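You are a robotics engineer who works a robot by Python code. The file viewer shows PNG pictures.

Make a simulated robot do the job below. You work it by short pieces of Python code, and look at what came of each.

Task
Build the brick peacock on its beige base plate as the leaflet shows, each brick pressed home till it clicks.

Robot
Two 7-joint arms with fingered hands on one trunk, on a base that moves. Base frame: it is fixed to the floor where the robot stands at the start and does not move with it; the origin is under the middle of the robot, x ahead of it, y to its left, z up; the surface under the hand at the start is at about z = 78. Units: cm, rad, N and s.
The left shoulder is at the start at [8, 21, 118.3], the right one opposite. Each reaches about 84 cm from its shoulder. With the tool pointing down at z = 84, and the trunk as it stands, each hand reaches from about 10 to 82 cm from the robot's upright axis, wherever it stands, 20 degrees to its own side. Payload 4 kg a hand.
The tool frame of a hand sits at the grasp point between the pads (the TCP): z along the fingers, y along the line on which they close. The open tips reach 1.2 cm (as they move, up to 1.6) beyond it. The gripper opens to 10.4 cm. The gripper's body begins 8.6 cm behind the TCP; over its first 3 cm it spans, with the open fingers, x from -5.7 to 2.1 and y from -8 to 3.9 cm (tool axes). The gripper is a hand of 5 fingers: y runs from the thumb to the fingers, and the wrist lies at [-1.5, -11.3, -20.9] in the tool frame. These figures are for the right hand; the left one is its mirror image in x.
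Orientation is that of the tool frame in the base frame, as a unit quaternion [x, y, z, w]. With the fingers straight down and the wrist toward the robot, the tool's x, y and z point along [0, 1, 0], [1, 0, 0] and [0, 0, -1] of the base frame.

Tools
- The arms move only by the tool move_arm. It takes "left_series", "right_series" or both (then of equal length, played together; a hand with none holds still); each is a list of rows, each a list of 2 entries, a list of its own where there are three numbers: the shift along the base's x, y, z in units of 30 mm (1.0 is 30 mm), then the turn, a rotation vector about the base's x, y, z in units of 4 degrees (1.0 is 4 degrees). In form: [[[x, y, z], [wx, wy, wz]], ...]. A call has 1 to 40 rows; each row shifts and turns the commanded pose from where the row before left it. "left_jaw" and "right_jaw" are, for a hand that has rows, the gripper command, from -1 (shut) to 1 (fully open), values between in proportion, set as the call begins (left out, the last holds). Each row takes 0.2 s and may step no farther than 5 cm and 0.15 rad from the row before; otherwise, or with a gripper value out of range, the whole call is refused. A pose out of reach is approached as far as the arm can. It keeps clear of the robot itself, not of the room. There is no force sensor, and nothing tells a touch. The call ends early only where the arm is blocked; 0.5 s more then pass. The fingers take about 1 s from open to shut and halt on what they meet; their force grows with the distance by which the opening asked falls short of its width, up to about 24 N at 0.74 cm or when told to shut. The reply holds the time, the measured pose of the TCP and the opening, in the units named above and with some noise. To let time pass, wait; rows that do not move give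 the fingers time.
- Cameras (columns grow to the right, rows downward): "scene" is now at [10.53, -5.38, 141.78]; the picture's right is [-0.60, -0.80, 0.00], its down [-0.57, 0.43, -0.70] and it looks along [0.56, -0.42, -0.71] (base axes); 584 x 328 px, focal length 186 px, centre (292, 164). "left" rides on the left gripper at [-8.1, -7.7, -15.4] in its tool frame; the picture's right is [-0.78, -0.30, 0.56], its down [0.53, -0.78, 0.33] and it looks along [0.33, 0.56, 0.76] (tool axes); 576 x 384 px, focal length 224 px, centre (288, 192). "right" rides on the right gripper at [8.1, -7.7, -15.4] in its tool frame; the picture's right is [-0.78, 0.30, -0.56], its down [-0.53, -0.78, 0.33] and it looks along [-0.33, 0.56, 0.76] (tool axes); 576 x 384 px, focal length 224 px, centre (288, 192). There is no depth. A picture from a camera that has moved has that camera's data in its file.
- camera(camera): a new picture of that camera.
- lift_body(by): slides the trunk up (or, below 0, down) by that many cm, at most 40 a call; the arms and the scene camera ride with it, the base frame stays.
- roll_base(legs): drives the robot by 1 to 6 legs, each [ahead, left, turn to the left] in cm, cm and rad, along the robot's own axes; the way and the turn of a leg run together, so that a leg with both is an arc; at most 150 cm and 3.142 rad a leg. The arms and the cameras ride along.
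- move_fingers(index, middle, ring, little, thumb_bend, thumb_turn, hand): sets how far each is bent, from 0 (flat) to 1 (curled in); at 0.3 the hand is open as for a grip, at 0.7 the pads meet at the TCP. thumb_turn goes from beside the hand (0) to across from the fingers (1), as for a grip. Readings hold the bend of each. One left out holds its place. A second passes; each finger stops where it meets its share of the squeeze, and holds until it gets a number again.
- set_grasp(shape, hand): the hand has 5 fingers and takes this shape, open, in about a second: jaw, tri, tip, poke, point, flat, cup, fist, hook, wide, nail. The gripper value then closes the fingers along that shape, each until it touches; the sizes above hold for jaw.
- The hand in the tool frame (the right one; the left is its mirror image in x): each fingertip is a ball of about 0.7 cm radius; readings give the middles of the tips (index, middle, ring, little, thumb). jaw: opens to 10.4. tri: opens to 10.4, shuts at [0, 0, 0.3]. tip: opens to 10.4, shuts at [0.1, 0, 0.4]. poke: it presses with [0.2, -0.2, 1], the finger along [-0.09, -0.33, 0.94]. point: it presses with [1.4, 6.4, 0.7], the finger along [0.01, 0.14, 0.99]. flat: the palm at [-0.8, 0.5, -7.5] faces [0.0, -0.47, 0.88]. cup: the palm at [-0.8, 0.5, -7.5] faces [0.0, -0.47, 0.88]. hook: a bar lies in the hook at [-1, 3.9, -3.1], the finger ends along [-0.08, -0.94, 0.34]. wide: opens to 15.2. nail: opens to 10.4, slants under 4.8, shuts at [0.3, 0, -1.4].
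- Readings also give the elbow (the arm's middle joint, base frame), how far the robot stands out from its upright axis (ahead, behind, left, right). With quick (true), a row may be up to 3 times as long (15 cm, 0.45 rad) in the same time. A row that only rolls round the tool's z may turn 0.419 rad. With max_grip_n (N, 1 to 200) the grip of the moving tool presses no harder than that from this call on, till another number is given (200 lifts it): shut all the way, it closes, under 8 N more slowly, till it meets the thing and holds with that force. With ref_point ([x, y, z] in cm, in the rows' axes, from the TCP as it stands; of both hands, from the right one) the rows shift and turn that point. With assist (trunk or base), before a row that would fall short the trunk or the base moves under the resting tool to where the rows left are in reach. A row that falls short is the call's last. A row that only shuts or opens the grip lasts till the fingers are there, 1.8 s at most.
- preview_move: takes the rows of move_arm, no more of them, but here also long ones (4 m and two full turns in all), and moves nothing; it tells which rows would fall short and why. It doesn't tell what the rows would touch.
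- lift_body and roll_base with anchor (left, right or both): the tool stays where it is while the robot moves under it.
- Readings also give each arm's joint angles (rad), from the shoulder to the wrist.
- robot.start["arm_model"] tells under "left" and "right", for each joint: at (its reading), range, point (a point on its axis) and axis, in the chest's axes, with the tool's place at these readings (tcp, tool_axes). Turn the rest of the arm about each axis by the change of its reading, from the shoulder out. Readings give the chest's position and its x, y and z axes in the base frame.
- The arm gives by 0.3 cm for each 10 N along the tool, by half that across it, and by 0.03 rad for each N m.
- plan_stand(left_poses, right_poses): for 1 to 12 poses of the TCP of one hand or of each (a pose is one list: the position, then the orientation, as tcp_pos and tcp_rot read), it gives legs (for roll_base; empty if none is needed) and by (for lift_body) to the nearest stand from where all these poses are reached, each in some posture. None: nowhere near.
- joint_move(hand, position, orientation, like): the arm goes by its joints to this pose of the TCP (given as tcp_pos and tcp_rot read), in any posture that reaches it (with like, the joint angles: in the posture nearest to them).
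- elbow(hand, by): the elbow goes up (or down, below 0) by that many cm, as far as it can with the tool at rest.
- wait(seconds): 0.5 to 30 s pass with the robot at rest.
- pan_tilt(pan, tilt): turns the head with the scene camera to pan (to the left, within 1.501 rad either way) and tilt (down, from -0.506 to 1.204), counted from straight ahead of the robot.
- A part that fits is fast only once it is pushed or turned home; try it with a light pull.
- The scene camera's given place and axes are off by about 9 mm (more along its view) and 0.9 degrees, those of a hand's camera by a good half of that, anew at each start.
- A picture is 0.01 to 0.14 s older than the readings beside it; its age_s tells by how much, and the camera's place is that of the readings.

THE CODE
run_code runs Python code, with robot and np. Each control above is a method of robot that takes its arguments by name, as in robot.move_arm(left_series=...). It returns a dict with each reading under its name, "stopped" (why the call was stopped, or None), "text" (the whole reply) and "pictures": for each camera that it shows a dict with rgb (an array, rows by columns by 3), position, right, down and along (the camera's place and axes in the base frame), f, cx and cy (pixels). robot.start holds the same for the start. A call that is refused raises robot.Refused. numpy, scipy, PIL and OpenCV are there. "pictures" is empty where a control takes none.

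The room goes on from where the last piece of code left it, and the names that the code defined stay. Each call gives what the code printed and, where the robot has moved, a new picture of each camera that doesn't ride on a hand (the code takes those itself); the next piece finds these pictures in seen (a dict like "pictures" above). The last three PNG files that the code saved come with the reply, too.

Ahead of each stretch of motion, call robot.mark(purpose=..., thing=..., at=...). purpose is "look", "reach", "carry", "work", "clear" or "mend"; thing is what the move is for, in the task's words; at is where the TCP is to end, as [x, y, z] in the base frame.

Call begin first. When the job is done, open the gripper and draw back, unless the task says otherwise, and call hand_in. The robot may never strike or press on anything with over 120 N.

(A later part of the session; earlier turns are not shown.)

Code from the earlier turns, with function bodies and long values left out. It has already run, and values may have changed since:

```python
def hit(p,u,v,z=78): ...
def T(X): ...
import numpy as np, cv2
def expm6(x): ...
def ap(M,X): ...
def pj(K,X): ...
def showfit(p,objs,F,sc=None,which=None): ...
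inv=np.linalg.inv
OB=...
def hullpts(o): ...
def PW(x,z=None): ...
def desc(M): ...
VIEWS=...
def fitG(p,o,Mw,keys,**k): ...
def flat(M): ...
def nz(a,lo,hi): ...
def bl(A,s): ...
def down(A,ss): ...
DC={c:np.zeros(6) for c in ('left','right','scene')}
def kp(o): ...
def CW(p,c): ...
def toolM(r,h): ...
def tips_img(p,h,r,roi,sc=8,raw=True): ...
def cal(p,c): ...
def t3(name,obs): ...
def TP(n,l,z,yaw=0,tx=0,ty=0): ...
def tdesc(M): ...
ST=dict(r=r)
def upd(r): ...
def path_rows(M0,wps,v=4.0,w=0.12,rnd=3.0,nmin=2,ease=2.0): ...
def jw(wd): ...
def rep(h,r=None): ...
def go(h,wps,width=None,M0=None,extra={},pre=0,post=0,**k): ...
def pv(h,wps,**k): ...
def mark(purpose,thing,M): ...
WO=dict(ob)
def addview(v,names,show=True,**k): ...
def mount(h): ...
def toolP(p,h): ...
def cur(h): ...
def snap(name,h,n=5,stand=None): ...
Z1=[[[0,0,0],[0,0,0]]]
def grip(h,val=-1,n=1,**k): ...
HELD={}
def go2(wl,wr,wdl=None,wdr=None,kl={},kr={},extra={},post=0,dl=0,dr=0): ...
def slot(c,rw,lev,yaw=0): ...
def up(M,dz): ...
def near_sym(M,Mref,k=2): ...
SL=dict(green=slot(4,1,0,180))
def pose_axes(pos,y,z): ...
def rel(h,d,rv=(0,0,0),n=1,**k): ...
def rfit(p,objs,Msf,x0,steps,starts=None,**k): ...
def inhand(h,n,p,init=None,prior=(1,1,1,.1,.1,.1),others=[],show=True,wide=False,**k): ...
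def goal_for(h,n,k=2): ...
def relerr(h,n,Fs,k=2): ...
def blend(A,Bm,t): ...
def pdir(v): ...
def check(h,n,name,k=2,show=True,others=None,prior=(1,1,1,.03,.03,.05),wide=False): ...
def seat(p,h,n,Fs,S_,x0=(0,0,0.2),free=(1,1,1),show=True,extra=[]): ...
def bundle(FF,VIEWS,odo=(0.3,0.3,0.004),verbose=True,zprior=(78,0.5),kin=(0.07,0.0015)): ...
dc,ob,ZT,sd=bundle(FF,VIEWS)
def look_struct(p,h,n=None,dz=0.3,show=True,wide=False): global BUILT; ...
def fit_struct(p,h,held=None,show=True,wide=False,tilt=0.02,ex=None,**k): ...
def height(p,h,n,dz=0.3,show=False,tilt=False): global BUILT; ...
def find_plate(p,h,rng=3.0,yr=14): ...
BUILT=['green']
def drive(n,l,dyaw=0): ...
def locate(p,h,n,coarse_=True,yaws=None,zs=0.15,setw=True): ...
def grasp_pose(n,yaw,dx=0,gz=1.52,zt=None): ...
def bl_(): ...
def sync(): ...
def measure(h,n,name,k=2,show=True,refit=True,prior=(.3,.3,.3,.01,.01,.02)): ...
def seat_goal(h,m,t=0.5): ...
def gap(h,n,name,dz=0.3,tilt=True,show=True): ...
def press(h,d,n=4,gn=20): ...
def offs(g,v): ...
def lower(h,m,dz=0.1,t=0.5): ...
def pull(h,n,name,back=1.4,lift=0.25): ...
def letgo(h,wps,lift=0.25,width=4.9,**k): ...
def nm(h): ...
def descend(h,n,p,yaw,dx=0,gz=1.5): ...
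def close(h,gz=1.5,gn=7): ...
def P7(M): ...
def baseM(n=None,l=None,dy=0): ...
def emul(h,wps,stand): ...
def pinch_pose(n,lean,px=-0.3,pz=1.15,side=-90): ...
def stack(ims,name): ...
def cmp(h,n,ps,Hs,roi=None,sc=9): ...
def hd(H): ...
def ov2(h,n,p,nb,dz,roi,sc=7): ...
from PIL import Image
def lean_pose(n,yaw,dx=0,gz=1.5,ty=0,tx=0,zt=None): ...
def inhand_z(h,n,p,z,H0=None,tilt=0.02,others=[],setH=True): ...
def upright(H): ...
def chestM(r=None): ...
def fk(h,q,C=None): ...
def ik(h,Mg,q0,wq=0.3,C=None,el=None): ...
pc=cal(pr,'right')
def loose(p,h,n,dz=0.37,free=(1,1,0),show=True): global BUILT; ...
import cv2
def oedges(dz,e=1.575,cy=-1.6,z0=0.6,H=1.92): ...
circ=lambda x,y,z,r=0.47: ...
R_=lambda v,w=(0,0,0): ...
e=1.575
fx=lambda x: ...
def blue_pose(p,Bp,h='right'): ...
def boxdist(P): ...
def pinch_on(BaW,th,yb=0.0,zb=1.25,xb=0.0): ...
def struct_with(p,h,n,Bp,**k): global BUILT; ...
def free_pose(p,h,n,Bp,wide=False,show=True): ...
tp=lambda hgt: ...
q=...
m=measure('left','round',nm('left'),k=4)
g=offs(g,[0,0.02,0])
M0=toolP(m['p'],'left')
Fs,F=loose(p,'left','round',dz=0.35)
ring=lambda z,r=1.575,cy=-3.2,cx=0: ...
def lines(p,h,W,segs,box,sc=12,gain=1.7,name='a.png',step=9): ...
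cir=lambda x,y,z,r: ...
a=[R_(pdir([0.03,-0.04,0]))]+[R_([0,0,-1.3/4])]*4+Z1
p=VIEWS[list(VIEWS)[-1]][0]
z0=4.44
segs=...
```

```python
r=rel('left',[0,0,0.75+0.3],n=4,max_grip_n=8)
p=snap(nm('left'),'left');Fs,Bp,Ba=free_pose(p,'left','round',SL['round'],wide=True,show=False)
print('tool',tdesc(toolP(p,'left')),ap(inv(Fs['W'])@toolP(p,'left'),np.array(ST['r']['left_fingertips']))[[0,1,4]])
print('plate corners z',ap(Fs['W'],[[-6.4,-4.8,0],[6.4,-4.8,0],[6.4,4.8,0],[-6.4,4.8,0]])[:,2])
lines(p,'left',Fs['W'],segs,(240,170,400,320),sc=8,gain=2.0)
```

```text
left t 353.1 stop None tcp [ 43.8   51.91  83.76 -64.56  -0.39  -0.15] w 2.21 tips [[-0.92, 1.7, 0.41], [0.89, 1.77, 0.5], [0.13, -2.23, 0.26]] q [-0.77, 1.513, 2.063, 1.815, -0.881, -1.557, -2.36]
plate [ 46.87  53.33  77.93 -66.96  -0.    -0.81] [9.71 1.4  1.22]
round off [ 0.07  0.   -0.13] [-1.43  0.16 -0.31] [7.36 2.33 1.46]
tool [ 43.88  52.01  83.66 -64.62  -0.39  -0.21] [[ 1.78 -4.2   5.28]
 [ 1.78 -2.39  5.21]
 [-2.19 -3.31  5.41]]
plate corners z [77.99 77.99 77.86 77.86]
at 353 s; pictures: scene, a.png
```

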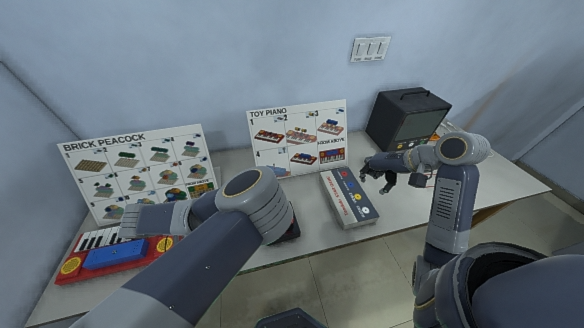

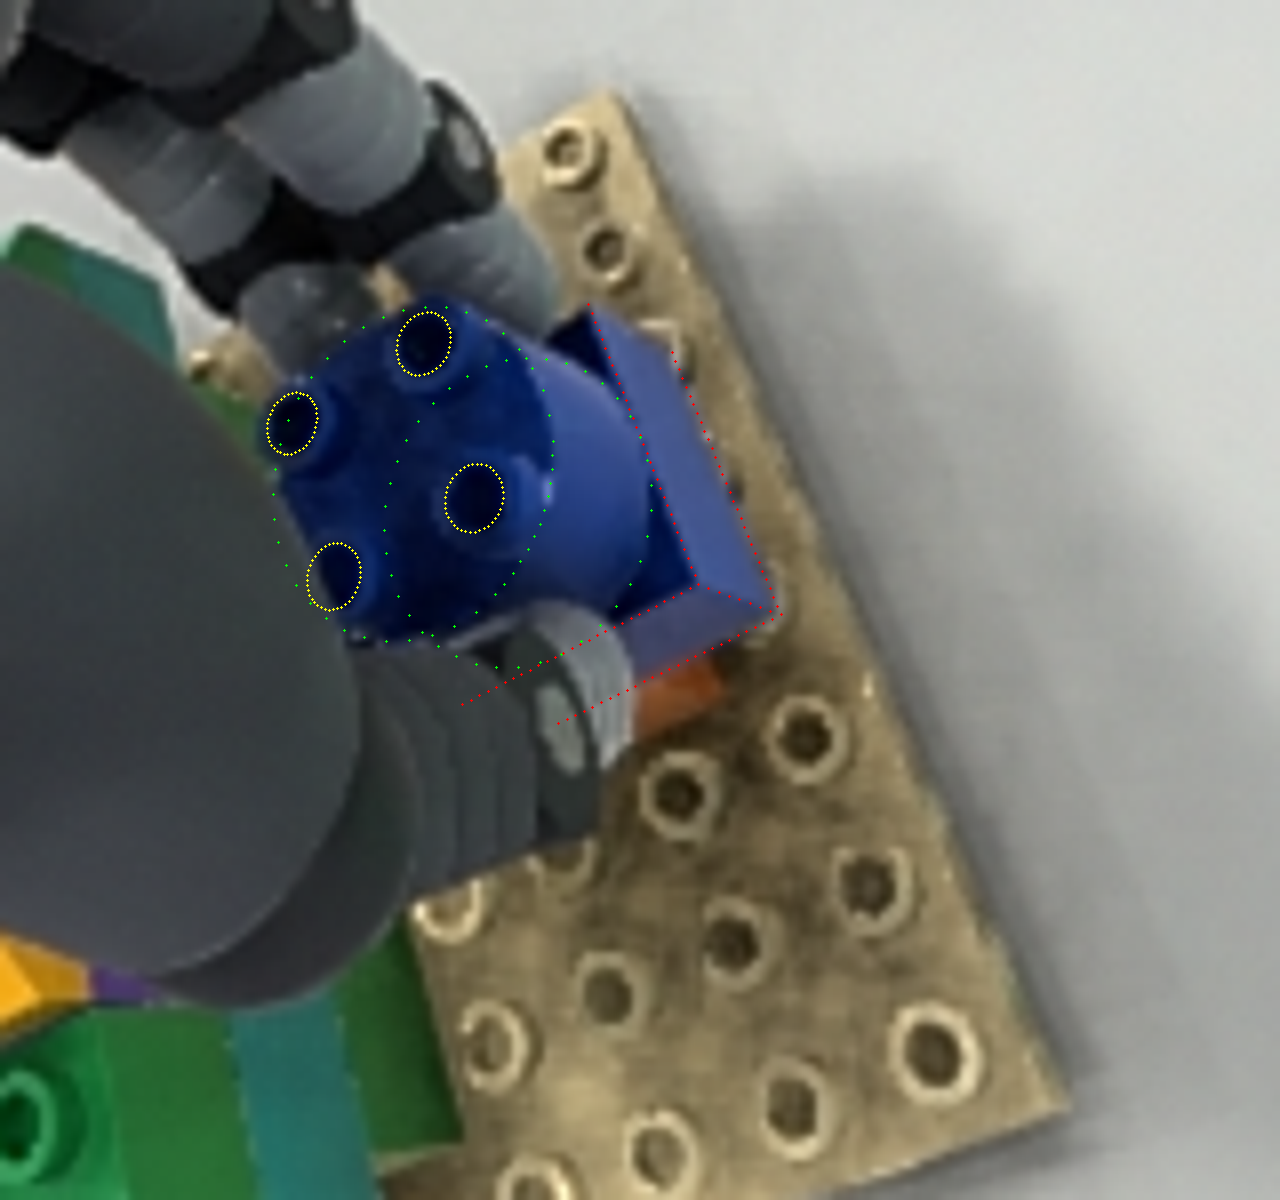

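```python
r=rel('left',[0,0,0.25],n=2)
p=snap(nm('left'),'left');Fs,Bp,Ba=free_pose(p,'left','round',SL['round'],wide=True,show=False)
print('tool',tdesc(toolP(p,'left')),ap(inv(Fs['W'])@toolP(p,'left'),np.array(ST['r']['left_fingertips']))[[0,1,4]])
print('plate corners z',ap(Fs['W'],[[-6.4,-4.8,0],[6.4,-4.8,0],[6.4,4.8,0],[-6.4,4.8,0]])[:,2])
lines(p,'left',Fs['W'],segs,(240,170,400,320),sc=8,gain=2.0)
# surroundings of the light blue slope, from the left camera's earlier pass
q=[v[0] for k,v in VIEWS.items() if v[1]=='left' and 205<v[0]['r']['time']<206][0];pc=cal(q,'left')
for nme,uv,z in [('piano leaflet corner',(925,138),ZT),('peacock leaflet corner',(657,320),ZT),('peacock foot',(630,135),ZT),('block',(955,160),ZT+1),('block',(1050,190),ZT+1),('block',(963,265),ZT+1),('block',(878,232),ZT+1),('piano foot',(850,5),ZT)]:
    print(nme,T(hit(pc,uv[0]/2,uv[1]/2,z)))
F=locate(q,'left','lblue',True,zs=0.02);stack([F['im']],'b.png')
```

```text
left t 353.8 stop None tcp [ 43.94  51.76  84.08 -64.56  -0.39  -0.15] w 2.21 tips [[-0.92, 1.7, 0.41], [0.89, 1.77, 0.5], [-0.02, -2.2, 0.37]] q [-0.773, 1.518, 2.058, 1.817, -0.885, -1.559, -2.353]
plate [ 46.74  53.1   78.15 -66.36  -0.29  -2.21] [9.75 1.2  1.11]
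round off [ 0.08  0.01 -0.13] [-1.54  0.46 -0.79] [6.63 2.1  1.34]
tool [ 43.89  51.82  83.98 -64.59  -0.44  -0.2 ] [[ 1.79 -4.2   5.27]
 [ 1.81 -2.39  5.24]
 [-2.13 -3.42  5.33]]
plate corners z [78.3  78.37 78.   77.93]
Traceback (most recent call last):
  File "code188", line 7, in <module>
    q=[v[0] for k,v in VIEWS.items() if v[1]=='left' and 205<v[0]['r']['time']<206][0];pc=cal(q,'left')
                                                             ~~~~^^^^^
KeyError: 'r'
at 354 s; pictures: scene, a.png
```

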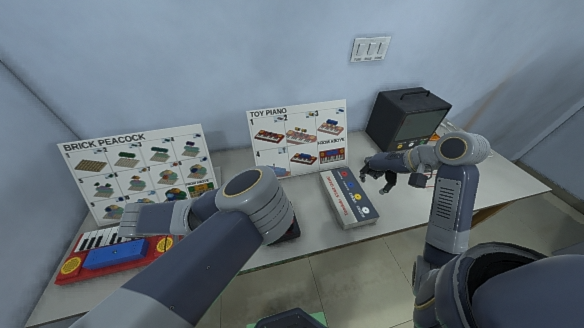

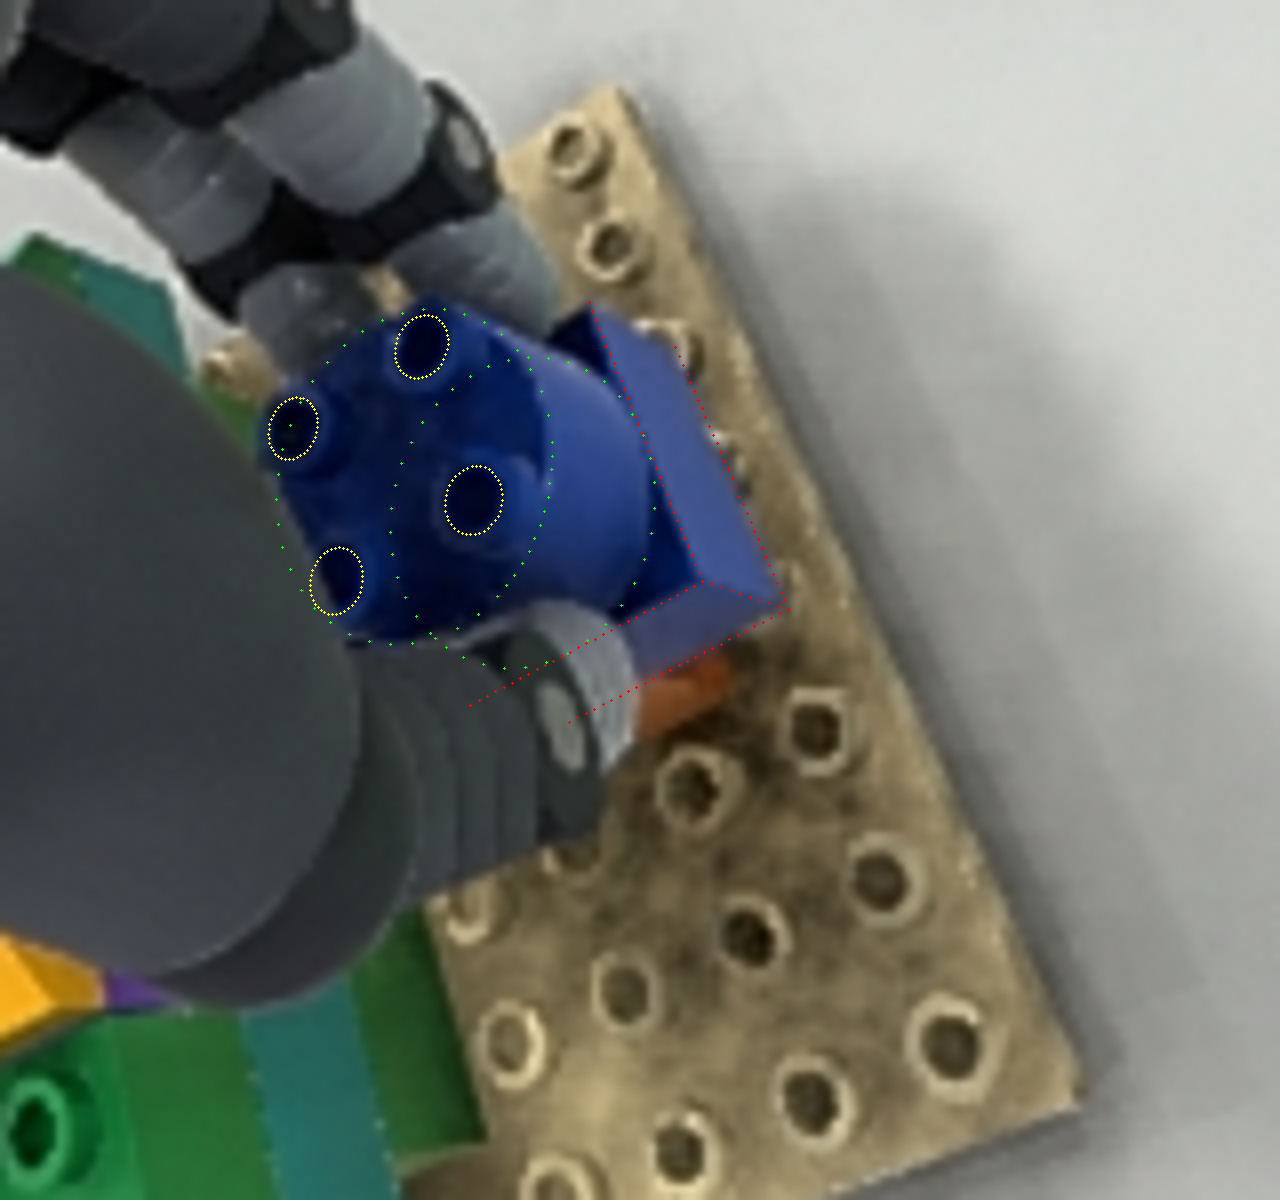

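```python
from PIL import Image
pl=robot.camera(camera='left')['pictures']['left']; ps=robot.camera(camera='scene')['pictures']['scene']
Image.fromarray(pl['rgb']).resize((1152,768),Image.LANCZOS).save('a.png')
Image.fromarray(ps['rgb']).resize((1168,656),Image.LANCZOS).save('b.png')
print(desc(WO['lblue']),desc(WO['plate']))
```

```text
[68.61 41.29 77.88 91.67  0.    0.  ] [ 46.88  53.27  77.9  -67.41  -0.26   0.01]
at 354 s; pictures: a.png, b.png
```

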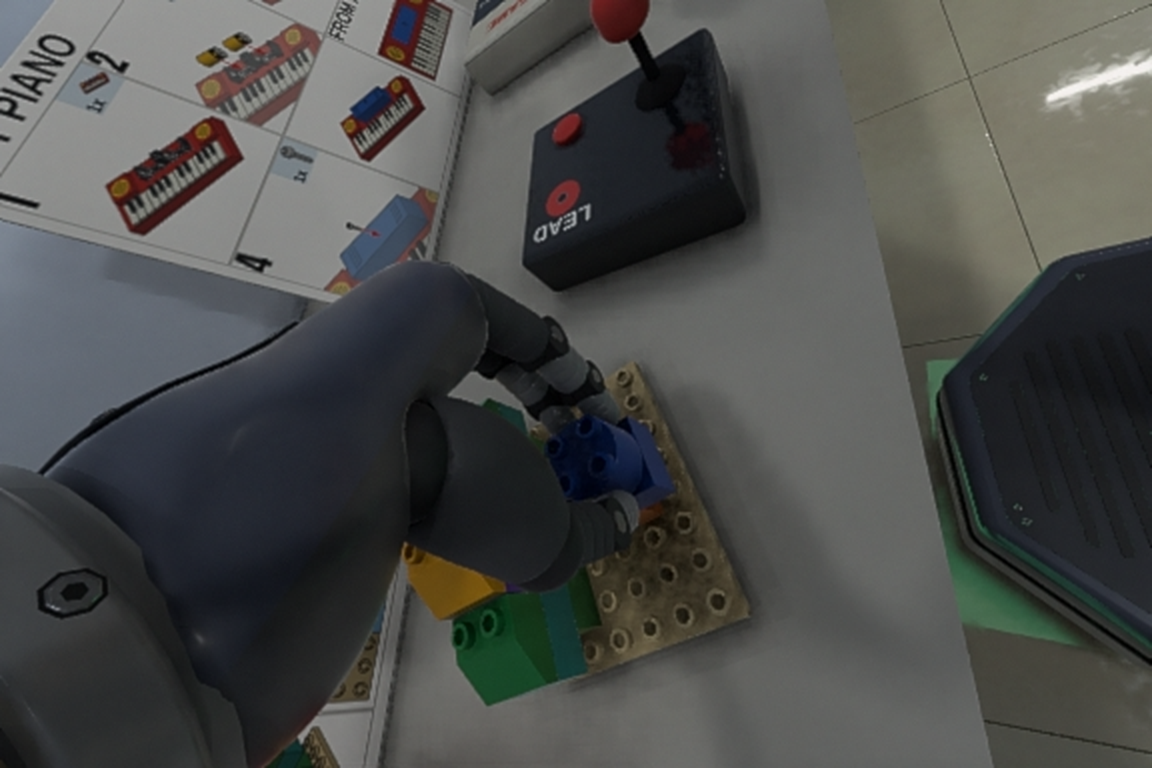

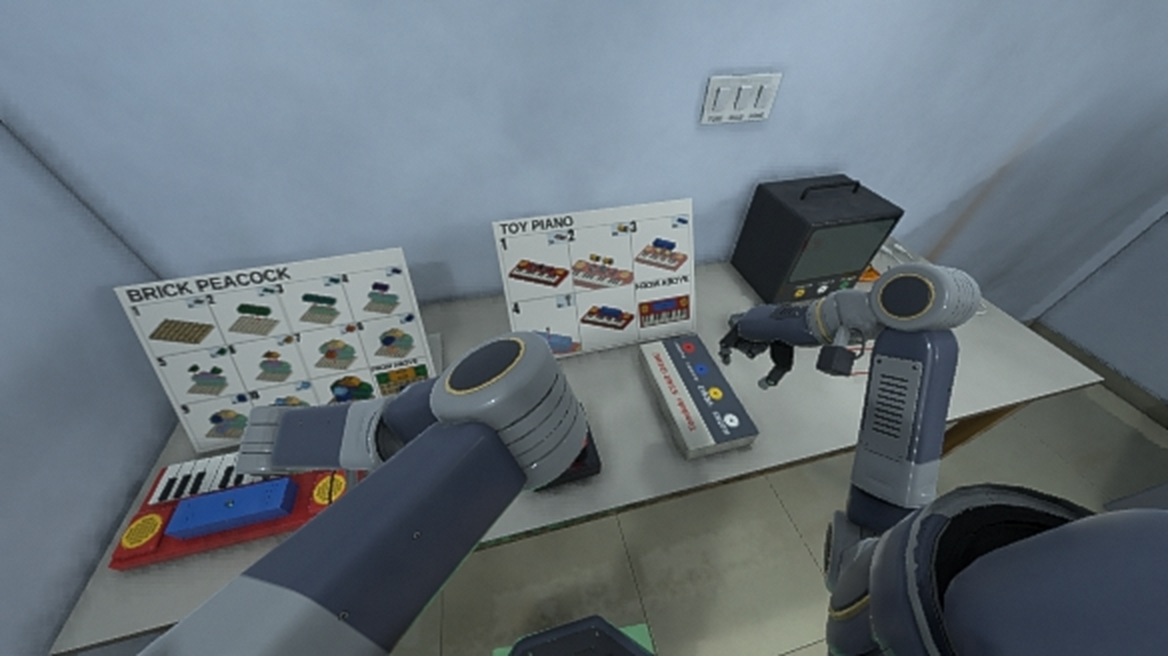

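```python
BUILT.append('round')
c=[]
for k,(p,h,s) in VIEWS.items():
    try:
        CM=CW(p,h)
    except Exception as e:
        continue
    K=(p['f'],p['cx'],p['cy'])
    X=ap(inv(CM)@WO['lblue'],[[0,0,1.0]])
    if X[0,2]<=0: continue
    u,v=pj(K,X)[0]
    H_i,W_i=p['rgb'].shape[:2]
    if 15<u<W_i-15 and 15<v<H_i-15:
        col=np.asarray(p['rgb'])[int(v),int(u)]
        c.append((np.linalg.norm(X),k,h,p.get('r',{}).get('time'),round(u),round(v),col))
c.sort(key=lambda a:a[0])
for a in c[:60]: print(a)
print(OB['lblue'].keys() if isinstance(OB['lblue'],dict) else type(OB['lblue']))
```

```text
(np.float64(7.240353854533284), 'L61', 'left', 137.8, 451, 58, array([ 52.2,  79. , 104. ]))
(np.float64(7.2547339832163145), 'L62', 'left', 139.3, 451, 57, array([ 53.4,  80.2, 105.6]))
(np.float64(9.755427961291785), 'L63', 'left', 140.7, 523, 63, array([ 52.8,  79.2, 102.6]))
(np.float64(9.94040168572325), 'L60', 'left', 136.3, 548, 52, array([ 53.4,  80.2, 104.2]))
(np.float64(21.2731992567305), 'L59', 'left', 134.3, 366, 147, array([ 50.8,  76.2, 100.4]))
(np.float64(31.70353038203844), 'L94', 'left', 208.6, 416, 56, array([ 63.4,  95.6, 125.6]))
(np.float64(32.184821220530125), 'L95', 'left', 209.7, 419, 55, array([ 66.6,  99.8, 131.4]))
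(np.float64(32.20174701980197), 'L92', 'left', 207.4, 419, 57, array([ 68.6, 102. , 134. ]))
(np.float64(32.20174701980197), 'L93', 'left', 207.4, 419, 57, array([ 66.2,  99.6, 130. ]))
(np.float64(32.53383997855415), 'L25', 'left', 56.7, 375, 15, array([ 66.8,  99.6, 129.6]))
(np.float64(32.58670179237023), 'L15', 'left', 43.6, 377, 19, array([ 69. , 102. , 133.2]))
(np.float64(32.71209719431496), 'L24', 'left', 55.6, 379, 19, array([ 66.2,  99.2, 130.2]))
(np.float64(32.958998228836066), 'L23', 'left', 54.1, 380, 21, array([ 68. , 102. , 132.4]))
(np.float64(33.00510014015168), 'L91', 'left', 205.6, 415, 70, array([ 61.6,  93.2, 123.4]))
(np.float64(33.157421359671574), 'L22', 'left', 52.6, 376, 32, array([ 63.8,  96.2, 126.4]))
(np.float64(34.53220837155871), 'R7', 'right', 22.0, 363, 125, array([ 66.4,  96.8, 125.2]))
(np.float64(34.55174519711158), 'R8', 'right', 23.3, 363, 125, array([ 68. ,  99.6, 128.2]))
(np.float64(36.27130946147643), 'R10', 'right', 26.3, 349, 137, array([ 65.6,  96.2, 124.8]))
(np.float64(36.272814778294965), 'R9', 'right', 24.8, 349, 137, array([ 66.2,  96.6, 125. ]))
(np.float64(36.46292093813067), 'R6', 'right', 20.9, 344, 137, array([ 67.6,  99. , 128. ]))
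(np.float64(38.608477902788096), 'R89', 'right', 197.5, 359, 210, array([13.8, 13.8, 14.4]))
(np.float64(38.8620902876723), 'R90', 'right', 198.8, 357, 208, array([23.6, 27.2, 30.6]))
(np.float64(38.99997580492777), 'L33', 'left', 84.5, 368, 116, array([ 59.2,  88.4, 116. ]))
(np.float64(39.012093044910706), 'R87', 'right', 196.2, 356, 209, array([ 0. ,  4.2, 10. ]))
(np.float64(39.012093044910706), 'R88', 'right', 196.2, 356, 209, array([ 0. ,  5.2, 11.2]))
(np.float64(39.02247436399495), 'R43', 'right', 100.8, 370, 198, array([32.6, 31. , 35.6]))
(np.float64(39.21429228627545), 'R44', 'right', 102.1, 368, 198, array([32. , 30.8, 33.8]))
(np.float64(39.224337024375174), 'R41', 'right', 98.1, 361, 198, array([33.4, 33.2, 32.6]))
(np.float64(39.27986722266422), 'R86', 'right', 194.5, 349, 207, array([ 63.8,  93.4, 121.2]))
(np.float64(39.28716755476026), 'R42', 'right', 99.6, 366, 199, array([32. , 31.2, 32.8]))
(np.float64(39.31040518224915), 'R39', 'right', 95.2, 377, 201, array([32. , 31.4, 36.8]))
(np.float64(39.31698152177163), 'R40', 'right', 96.6, 367, 199, array([33.2, 32.4, 36.6]))
(np.float64(41.292392406905876), 'R57', 'right', 119.1, 384, 211, array([34.6, 35.2, 40. ]))
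(np.float64(41.42461827731164), 'R54', 'right', 116.3, 383, 215, array([36.2, 36.2, 40.6]))
(np.float64(41.47791459205749), 'L153', 'left', 351.8, 191, 183, array([34.2, 37.2, 45.4]))
(np.float64(41.51197830958882), 'R56', 'right', 117.9, 382, 210, array([32.8, 33.2, 37.8]))
(np.float64(41.56324312452629), 'R58', 'right', 120.4, 382, 210, array([34. , 34.6, 39.4]))
(np.float64(41.57219964169555), 'L154', 'left', 353.1, 192, 182, array([33.6, 37.2, 45.4]))
(np.float64(41.61800214571576), 'R55', 'right', 117.0, 381, 211, array([34.4, 34.4, 38.8]))
(np.float64(41.65046273044465), 'L155', 'left', 353.8, 193, 184, array([35. , 37.8, 45.2]))
(np.float64(41.769488940807754), 'R5', 'right', 19.0, 383, 192, array([36.2, 38. , 44.4]))
(np.float64(41.808371501243464), 'L152', 'left', 350.6, 194, 183, array([33.6, 36.6, 43.8]))
(np.float64(42.06619010137387), 'R53', 'right', 115.0, 375, 213, array([28.4, 27.4, 31.4]))
(np.float64(42.65314064559332), 'R110', 'right', 240.9, 384, 231, array([27.2, 22.2, 24.6]))
(np.float64(42.78297790222528), 'R111', 'right', 242.2, 382, 231, array([26. , 20.8, 22.8]))
(np.float64(42.95991218146974), 'R108', 'right', 239.6, 381, 231, array([27.6, 22. , 23. ]))
(np.float64(42.95991218146974), 'R109', 'right', 239.6, 381, 231, array([27. , 21. , 21.8]))
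(np.float64(43.32528603133111), 'L74', 'left', 155.2, 352, 116, array([ 60.6,  91.4, 121.4]))
(np.float64(43.42300655072712), 'L150', 'left', 348.7, 203, 188, array([36.4, 38.8, 42.6]))
(np.float64(43.42300655072712), 'L151', 'left', 348.7, 203, 188, array([37.4, 39.4, 44. ]))
(np.float64(43.88425120164799), 'R107', 'right', 238.1, 379, 234, array([25. , 18.2, 18.8]))
(np.float64(43.977268074223474), 'R13', 'right', 35.5, 441, 165, array([42.2, 70.8, 97.2]))
(np.float64(43.98419389096255), 'R11', 'right', 31.6, 442, 165, array([ 49.8,  79.2, 105.8]))
(np.float64(45.94069463166614), 'R135', 'right', 306.8, 305, 350, array([52.6, 76.2, 95.6]))
(np.float64(45.97206464926583), 'R136', 'right', 309.3, 305, 350, array([52.4, 75.8, 96. ]))
(np.float64(46.30178008874386), 'L12', 'left', 33.8, 162, 195, array([47.8, 53.4, 66.4]))
(np.float64(46.344821360970954), 'L14', 'left', 39.0, 161, 194, array([47.4, 53. , 66.4]))
(np.float64(46.37215083990206), 'L13', 'left', 35.5, 161, 194, array([49.2, 55.2, 68.4]))
(np.float64(46.372834119320494), 'R106', 'right', 236.7, 361, 239, array([1. , 1.2, 2. ]))
(np.float64(46.44903505860582), 'L26', 'left', 59.2, 372, 77, array([ 64.6,  97.8, 129.8]))
dict_keys(['kind', 'nx', 'ny'])
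at 354 s; pictures: none, as the robot has not moved
```

```python
def crop(k,u,v,r=70,s=5):
    p=VIEWS[k][0];im=Image.fromarray(np.clip(np.asarray(p['rgb'],float)*1.3,0,255).astype(np.uint8))
    return im.crop((u-r,max(0,v-r),u+r,max(0,v-r)+2*r)).resize((2*r*s,2*r*s),Image.LANCZOS)
a=crop('L91',415,70,70,5);b=crop('L74',352,116,70,5)
im=Image.new('RGB',(1400,700));im.paste(a,(0,0));im.paste(b,(700,0));im.save('a.png')
Image.fromarray(np.clip(np.asarray(VIEWS['L59'][0]['rgb'],float)*1.3,0,255).astype(np.uint8)).resize((1152,768),Image.LANCZOS).save('b.png')
Image.fromarray(np.clip(np.asarray(VIEWS['L91'][0]['rgb'],float)*1.3,0,255).astype(np.uint8)).resize((1152,768),Image.LANCZOS).save('c.png')
print(OB['lblue'])
for k in ['L91','L94','L59','L74']:
    p,h,s=VIEWS[k];print(k,tdesc(toolP(p,h)))
    try: locate(p,h,'lblue',False,setw=False)
    except Exception as e: print(e)
```

```text
{'kind': 'slope', 'nx': 2, 'ny': 2}
L91 [49.86 52.88 87.51 18.99 -1.26  0.4 ]
lblue left [68.78 41.29 77.83 91.44] [8.35 1.43 1.3 ]
L94 [49.87 53.14 85.57 19.09 -1.63  0.55]
lblue left [68.74 41.26 77.88 91.25] [7.67 1.41 1.28]
L59 [ 69.15  47.07  86.45 -61.67  -0.15  45.12]
lblue left [68.76 41.38 77.79 91.46] [6.88 1.13 1.04]
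L74 [ 51.15  57.83  96.16 -19.96  -0.42  -0.27]
lblue left [68.73 41.15 77.99 91.44] [6.2  1.09 1.06]
at 354 s; pictures: a.png, b.png, c.png
```

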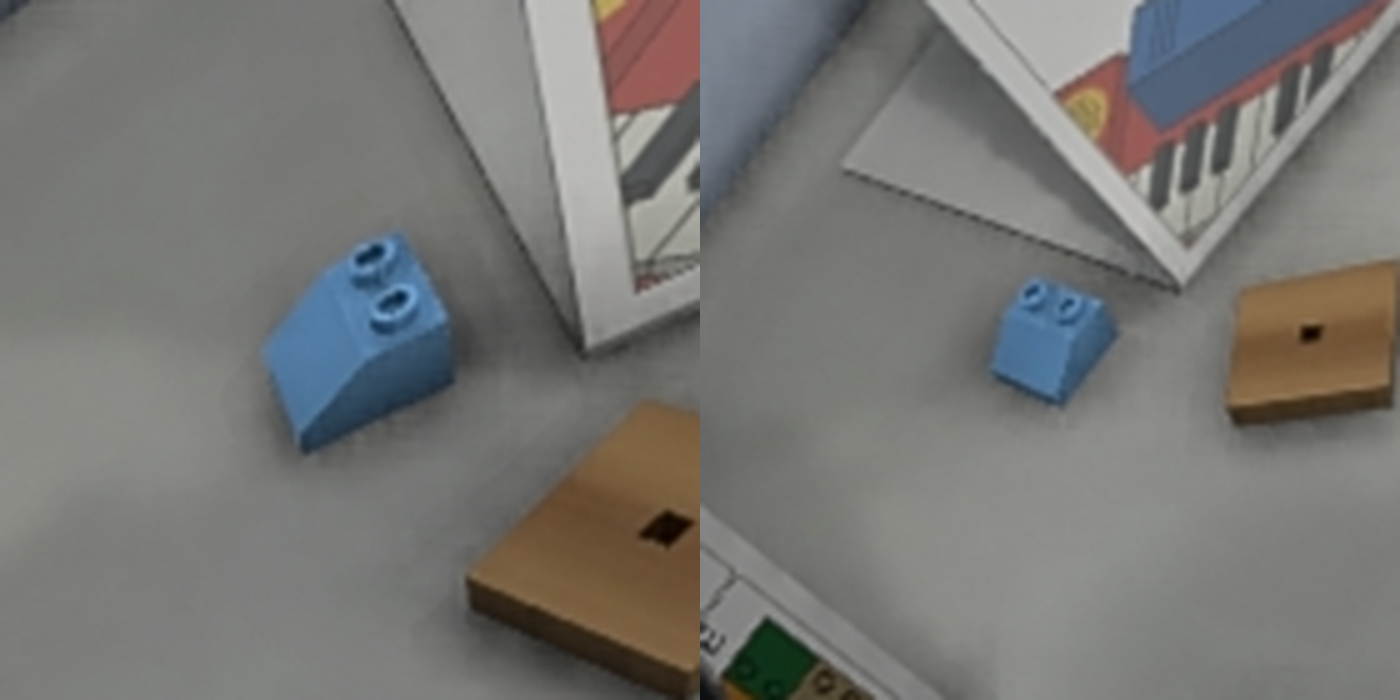

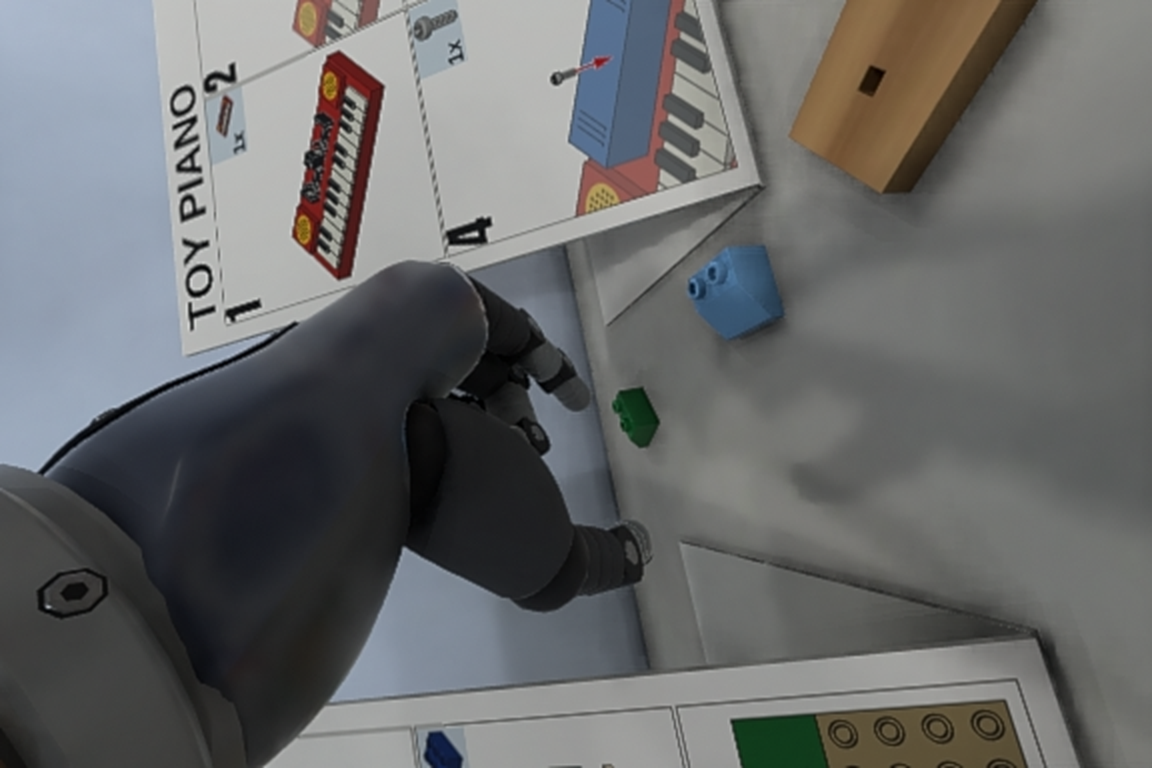

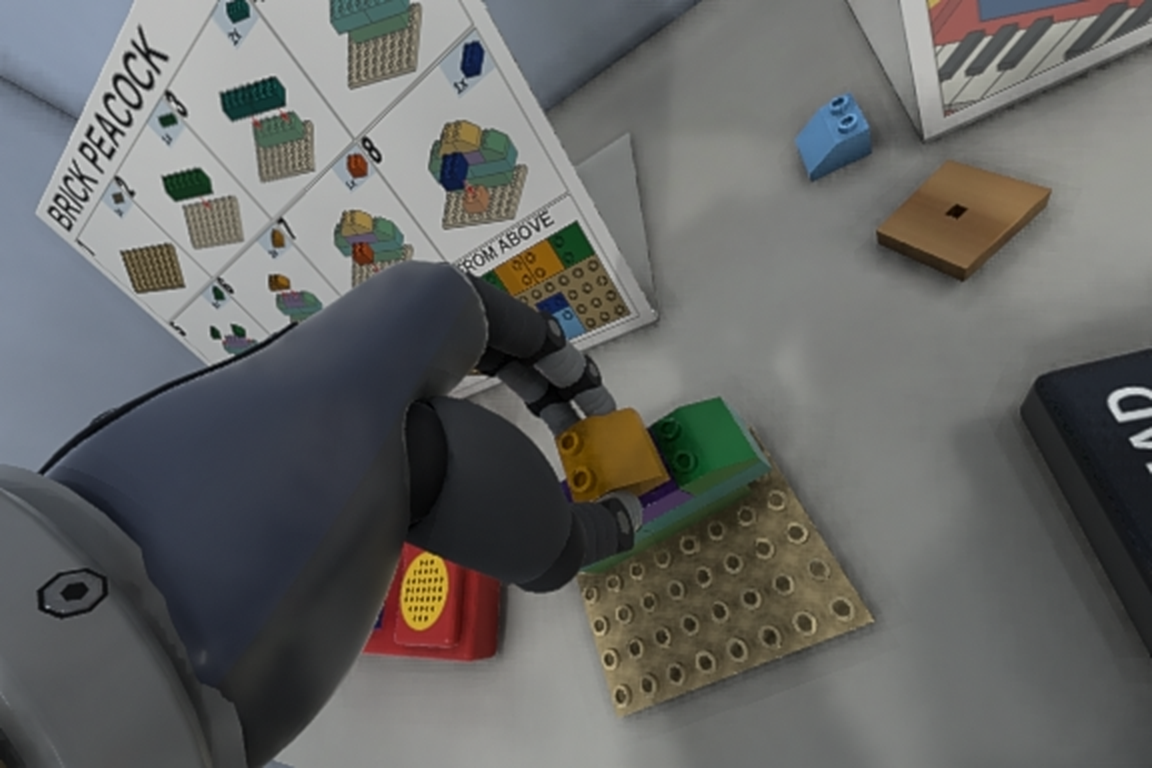

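```python
def ray(k,u,v):
    p,h,s=VIEWS[k];CM=CW(p,h);d=CM[:3,:3]@np.array([(u-p['cx'])/p['f'],(v-p['cy'])/p['f'],1]);return CM[:3,3],d/np.linalg.norm(d)
def onz(k,u,v,z):
    o,d=ray(k,u,v);return T(o+d*(z-o[2])/d[2])
print('corner L91',onz('L91',924/2,139/2,ZT),'L59',onz('L59',762/2,187/2,ZT))
print('foot far L59',onz('L59',608/2,324/2,ZT))
# plane of the left edge from L59 & L91
def plane(k,a,b):
    o,d1=ray(k,*a);_,d2=ray(k,*b);n=np.cross(d1,d2);return o,n/np.linalg.norm(n)
o1,n1=plane('L59',(762/2,187/2),(186/2,355/2));o2,n2=plane('L91',(924/2,139/2),(901/2,0))
for z in (ZT,82,86,90,95,100,104.7):
    A=np.array([n1[:2],n2[:2]]);bb=np.array([n1@o1-n1[2]*z,n2@o2-n2[2]*z]);xy=np.linalg.solve(A,bb);print(z,T(np.r_[xy,z]))
for q in [(878,232),(953,160),(1051,187),(963,268)]: print('tan',onz('L91',q[0]/2,q[1]/2,ZT+1.2))
print('peacock corner',onz('L91',657/2,318/2,ZT),onz('L59',1036/2,636/2,ZT), 'foot',onz('L59',681/2,542/2,ZT))
```

```text
corner L91 [66.68 37.43 77.88] L59 [66.54 37.54 77.88]
foot far L59 [85.25 37.58 77.88]
77.8775619618392 [66.96 37.37 77.88]
82 [69.4  37.33 82.  ]
86 [71.77 37.29 86.  ]
90 [74.14 37.25 90.  ]
95 [77.1 37.2 95. ]
100 [ 80.06  37.14 100.  ]
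104.7 [ 82.84  37.1  104.7 ]
tan [61.19 40.94 79.08]
tan [63.61 37.19 79.08]
tan [60.24 34.91 79.08]
tan [57.76 38.64 79.08]
peacock corner [61.78 53.53 77.88] [61.53 53.6  77.88] foot [80.68 54.17 77.88]
at 354 s; pictures: none, as the robot has not moved
```

```python
ray_k=ray
def ray(p,u,v):
    if isinstance(p,str): return ray_k(p,u,v)
    d=np.array(p['right'])*(u-p['cx'])/p['f']+np.array(p['down'])*(v-p['cy'])/p['f']+np.array(p['along']);return np.array(p['position'],float),d/np.linalg.norm(d)
for n in SL: print(n,SL[n][:3,3],np.degrees(np.arctan2(SL[n][1,0],SL[n][0,0])),OB[n])
WO['lblue']=PW([68.74,41.28,91.4],ZT)
d=desc(WO['plate']);WO['plate']=PW([d[0],d[1],d[3]],ZT);sync()
gLb=grasp_pose('lblue',2,dx=-0.38,gz=1.45,zt=ZT);print(tdesc(gLb))
c=cur('left');print(tdesc(c))
```

```text
green [0.  3.2 0.6] 180.0 {'kind': 'box', 'nx': 6, 'ny': 2}
tealA [-3.2   3.2   2.52] 180.0 {'kind': 'box', 'nx': 4, 'ny': 2}
tealB [3.2  3.2  2.52] 0.0 {'kind': 'box', 'nx': 4, 'ny': 2}
purple [0.   3.2  4.44] 180.0 {'kind': 'box', 'nx': 4, 'ny': 2}
gsB [4.8  3.2  4.44] 0.0 {'kind': 'slope', 'nx': 2, 'ny': 2}
gsA [-4.8   3.2   4.44] 180.0 {'kind': 'slope', 'nx': 2, 'ny': 2}
yB [-1.6   3.2   6.36] 180.0 {'kind': 'slope', 'nx': 2, 'ny': 2}
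yA [1.6  3.2  6.36] 0.0 {'kind': 'slope', 'nx': 2, 'ny': 2}
orange [ 0.  -1.6  0.6] 180.0 {'kind': 'box', 'nx': 2, 'ny': 2}
blue [ 0.   -2.4   2.52] -90.00000000000003 {'kind': 'box', 'nx': 3, 'ny': 2}
round [ 0.   -3.2   4.44] 89.99999999999999 {'kind': 'round', 'nx': 2, 'ny': 2}
lblue [ 0.   -3.2   6.36] -89.99999999999999 {'kind': 'slope', 'nx': 2, 'ny': 2}
[68.8  40.9  79.33  1.4   0.    0.  ]
[ 43.89  51.82  83.98 -64.59  -0.44  -0.2 ]
at 354 s; pictures: none, as the robot has not moved
```

```python
c=cur('left')
wps=[up(c,6.5),TP(50,49.5,93,-45),TP(60,44.5,92,-12),up(gLb,9),up(gLb,4)]
rows=path_rows(up(c,-0.35),wps,v=4.0,rnd=3.0)
print(len(rows))
r=robot.preview_move(left_series=[[[0,0,-0.35/3],[0,0,0]]]+rows);print(r['text'][:600])
```

```text
15
every row is in reach
left fingertips at the last pose, as now bent (base frame): [[75.8, -28.8, 83.0], [77.2, -27.7, 83.0], [76.9, -24.9, 89.9], [77.8, -24.1, 90.4], [73.9, -25.2, 83.1]]
at 354 s; pictures: scene
```

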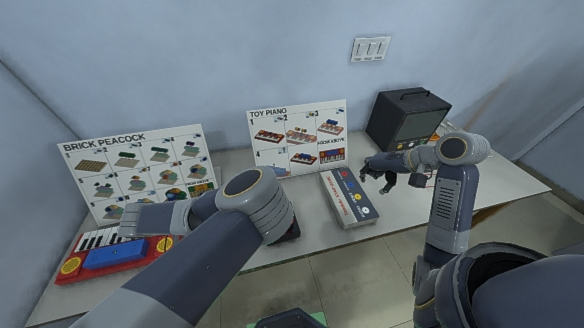

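```python
c=cur('left')
mark('clear','round blue brick',up(c,6))
rel('left',[0,0,-0.35],n=1)
mark('reach','light-blue slope brick',gLb)
c=cur('left')
wps=[up(c,7.0),TP(50,49.5,93,-45),TP(60,44.5,92,-12),up(gLb,9),up(gLb,4)]
r=upd(robot.move_arm(left_series=Z1*3+path_rows(c,wps,v=3.6,rnd=3.0),left_jaw=jw(4.7)));rep('left')
p=snap(nm('left'),'left');F=locate(p,'left','lblue',False)
Image.fromarray(np.clip(np.asarray(p['rgb'],float)*1.2,0,255).astype(np.uint8)).resize((1152,768),Image.LANCZOS).save('a.png')
stack([F['im']],'h.png')
print(r['left_fingertips'],r['left_elbow'],r['left_joint angles'])
```

```text
left t 354.3 stop None tcp [ 43.85  51.82  83.67 -64.56  -0.39  -0.15] w 2.21 tips [[-0.92, 1.7, 0.41], [0.89, 1.77, 0.5], [-0.02, -2.2, 0.37]] q [-0.771, 1.51, 2.065, 1.815, -0.878, -1.557, -2.36]
left t 359.6 stop None tcp [69.02 40.88 83.42  0.89 -0.25  0.03] w 4.68 tips [[-0.9, 3.08, 0.35], [0.87, 2.99, 0.34], [0.03, -3.18, 0.31]] q [-0.785, 1.388, 1.82, 0.852, -1.513, -0.614, -0.124]
lblue left [68.66 41.22 78.01 91.78] [12.91  2.49  2.23]
[[-0.9, 3.08, 0.35], [0.87, 2.99, 0.34], [2.44, -0.7, -5.59], [3.62, -0.9, -6.2], [0.03, -3.18, 0.31]] [47.3, 1.68, 113.56] [-0.785, 1.388, 1.82, 0.852, -1.513, -0.614, -0.124]
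at 360 s; pictures: scene, a.png, h.png
```

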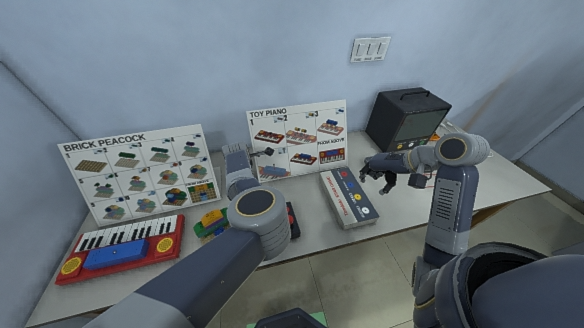

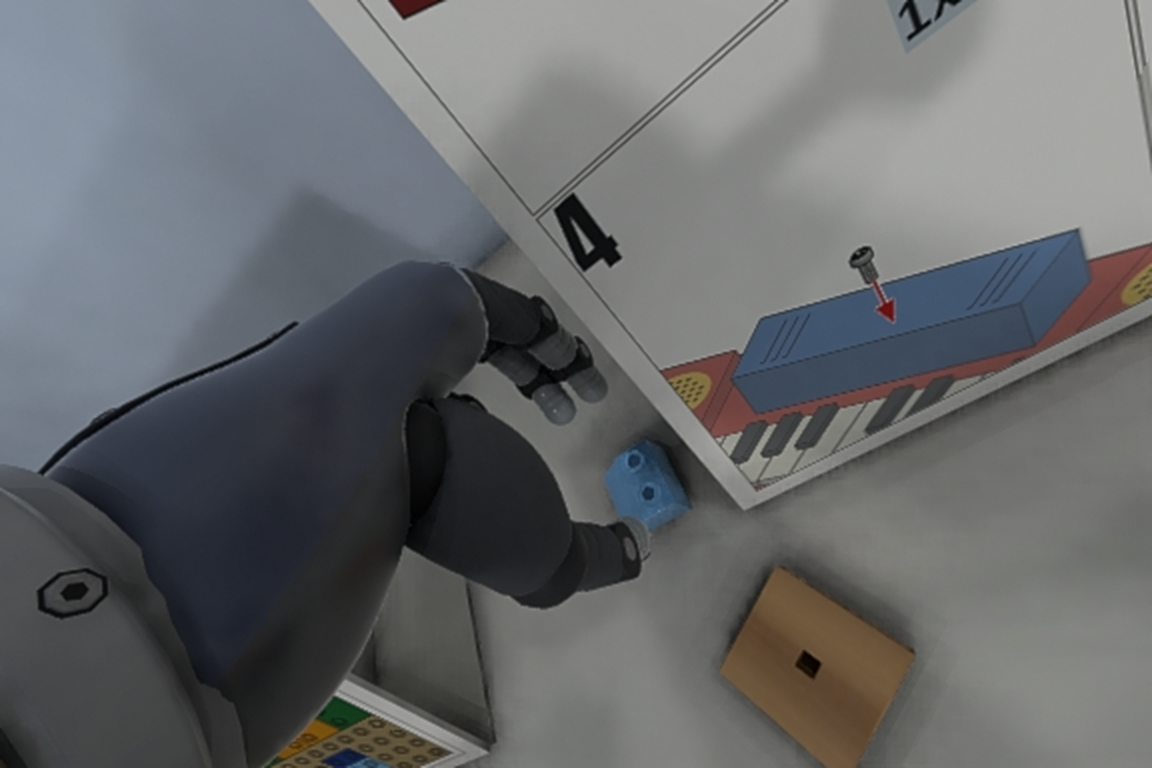

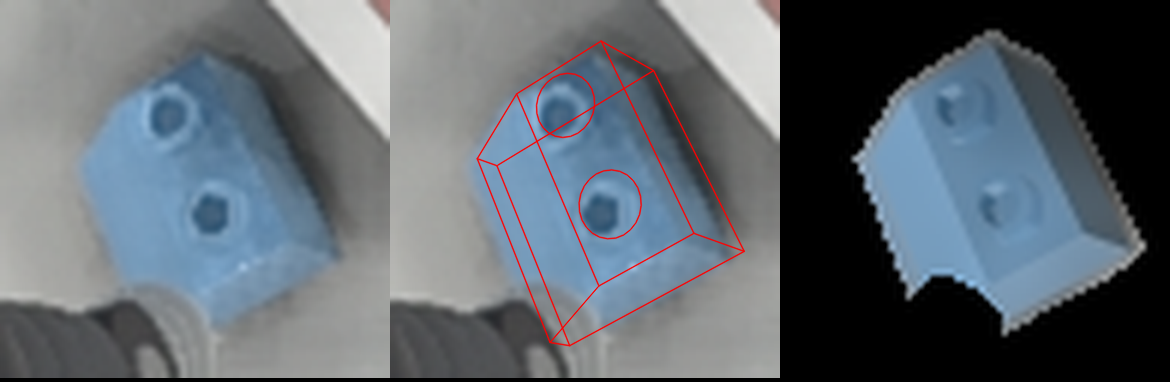

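```python
p=snap(nm('left'),'left')
CM=CW(p,'left');M0=inv(CM)@PW([68.66,41.25,91.5],ZT)
st=[np.r_[a,b,0,0] for a in(-.25,0,.25) for b in(-.25,0,.25)]
F=rfit(p,[OB['lblue']],lambda x:[M0@expm6([x[0],x[1],x[2],0,0,x[3]])],np.zeros(4),[.03,.03,.04,.015],prior=[2,2,.15,.3],starts=st)
W=CM@F['Ms'][0];print(desc(W),F['rms']);stack([showfit(p,[OB['lblue']],F,6)],'h.png')
print(tdesc(toolP(p,'left')))
```

```text
[68.71 41.52 77.72 91.72  0.   -0.  ] [9.52 1.35 1.23]
[69.02 40.99 83.31  0.92 -0.17 -0.  ]
at 360 s; pictures: h.png
```

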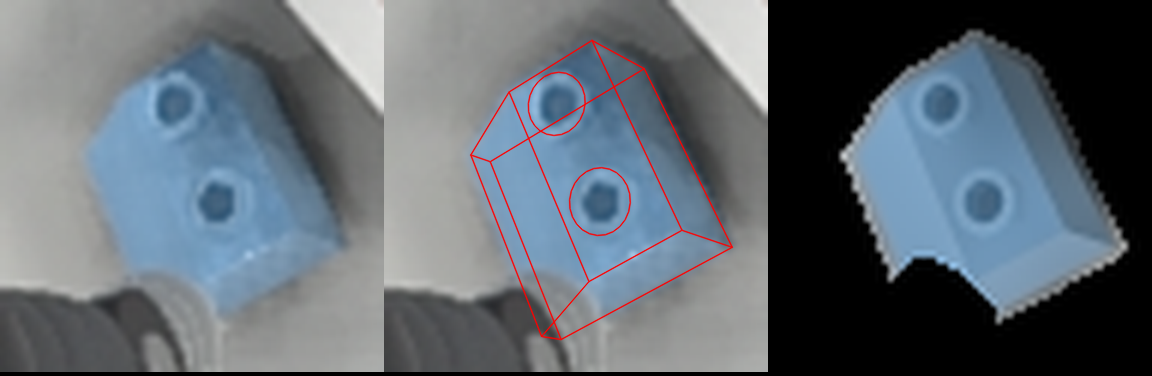

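```python
WO['lblue']=PW([68.68,41.43,91.7],ZT)
g=grasp_pose('lblue',2,dx=-0.33,gz=1.48,zt=ZT);print(tdesc(g))
mark('reach','light-blue slope brick',g)
r=go('left',[up(g,2.3),g],v=1.6,rnd=.6)
p=snap(nm('left'),'left')
CM=CW(p,'left');M0=inv(CM)@WO['lblue']
F=rfit(p,[OB['lblue']],lambda x:[M0@expm6([x[0],x[1],x[2],0,0,x[3]])],np.zeros(4),[.03,.03,.04,.015],prior=[2,2,.15,.3],starts=st)
W=CM@F['Ms'][0];print(desc(W),F['rms']);stack([showfit(p,[OB['lblue']],F,6)],'h.png')
HELD['left']=inv(toolP(p,'left'))@W;print(HELD['left'][:3,3],tdesc(toolP(p,'left')))
Image.fromarray(np.clip(np.asarray(p['rgb'],float)*1.2,0,255).astype(np.uint8)).resize((1152,768),Image.LANCZOS).save('a.png')
```

```text
[68.74 41.1  79.36  1.7   0.    0.  ]
left t 360.9 stop None tcp [68.53 40.94 79.5   1.73 -0.11 -0.04] w 4.68 tips [[-0.9, 3.08, 0.35], [0.87, 2.99, 0.34], [0.03, -3.18, 0.31]] q [-0.768, 1.297, 1.806, 0.787, -1.499, -0.564, -0.054]
[68.57 41.43 77.88 91.92  0.    0.  ] [9.09 1.2  1.1 ]
[0.4  0.01 1.54] [68.57 41.03 79.41  1.88 -0.05  0.03]
at 361 s; pictures: scene, h.png, a.png
```

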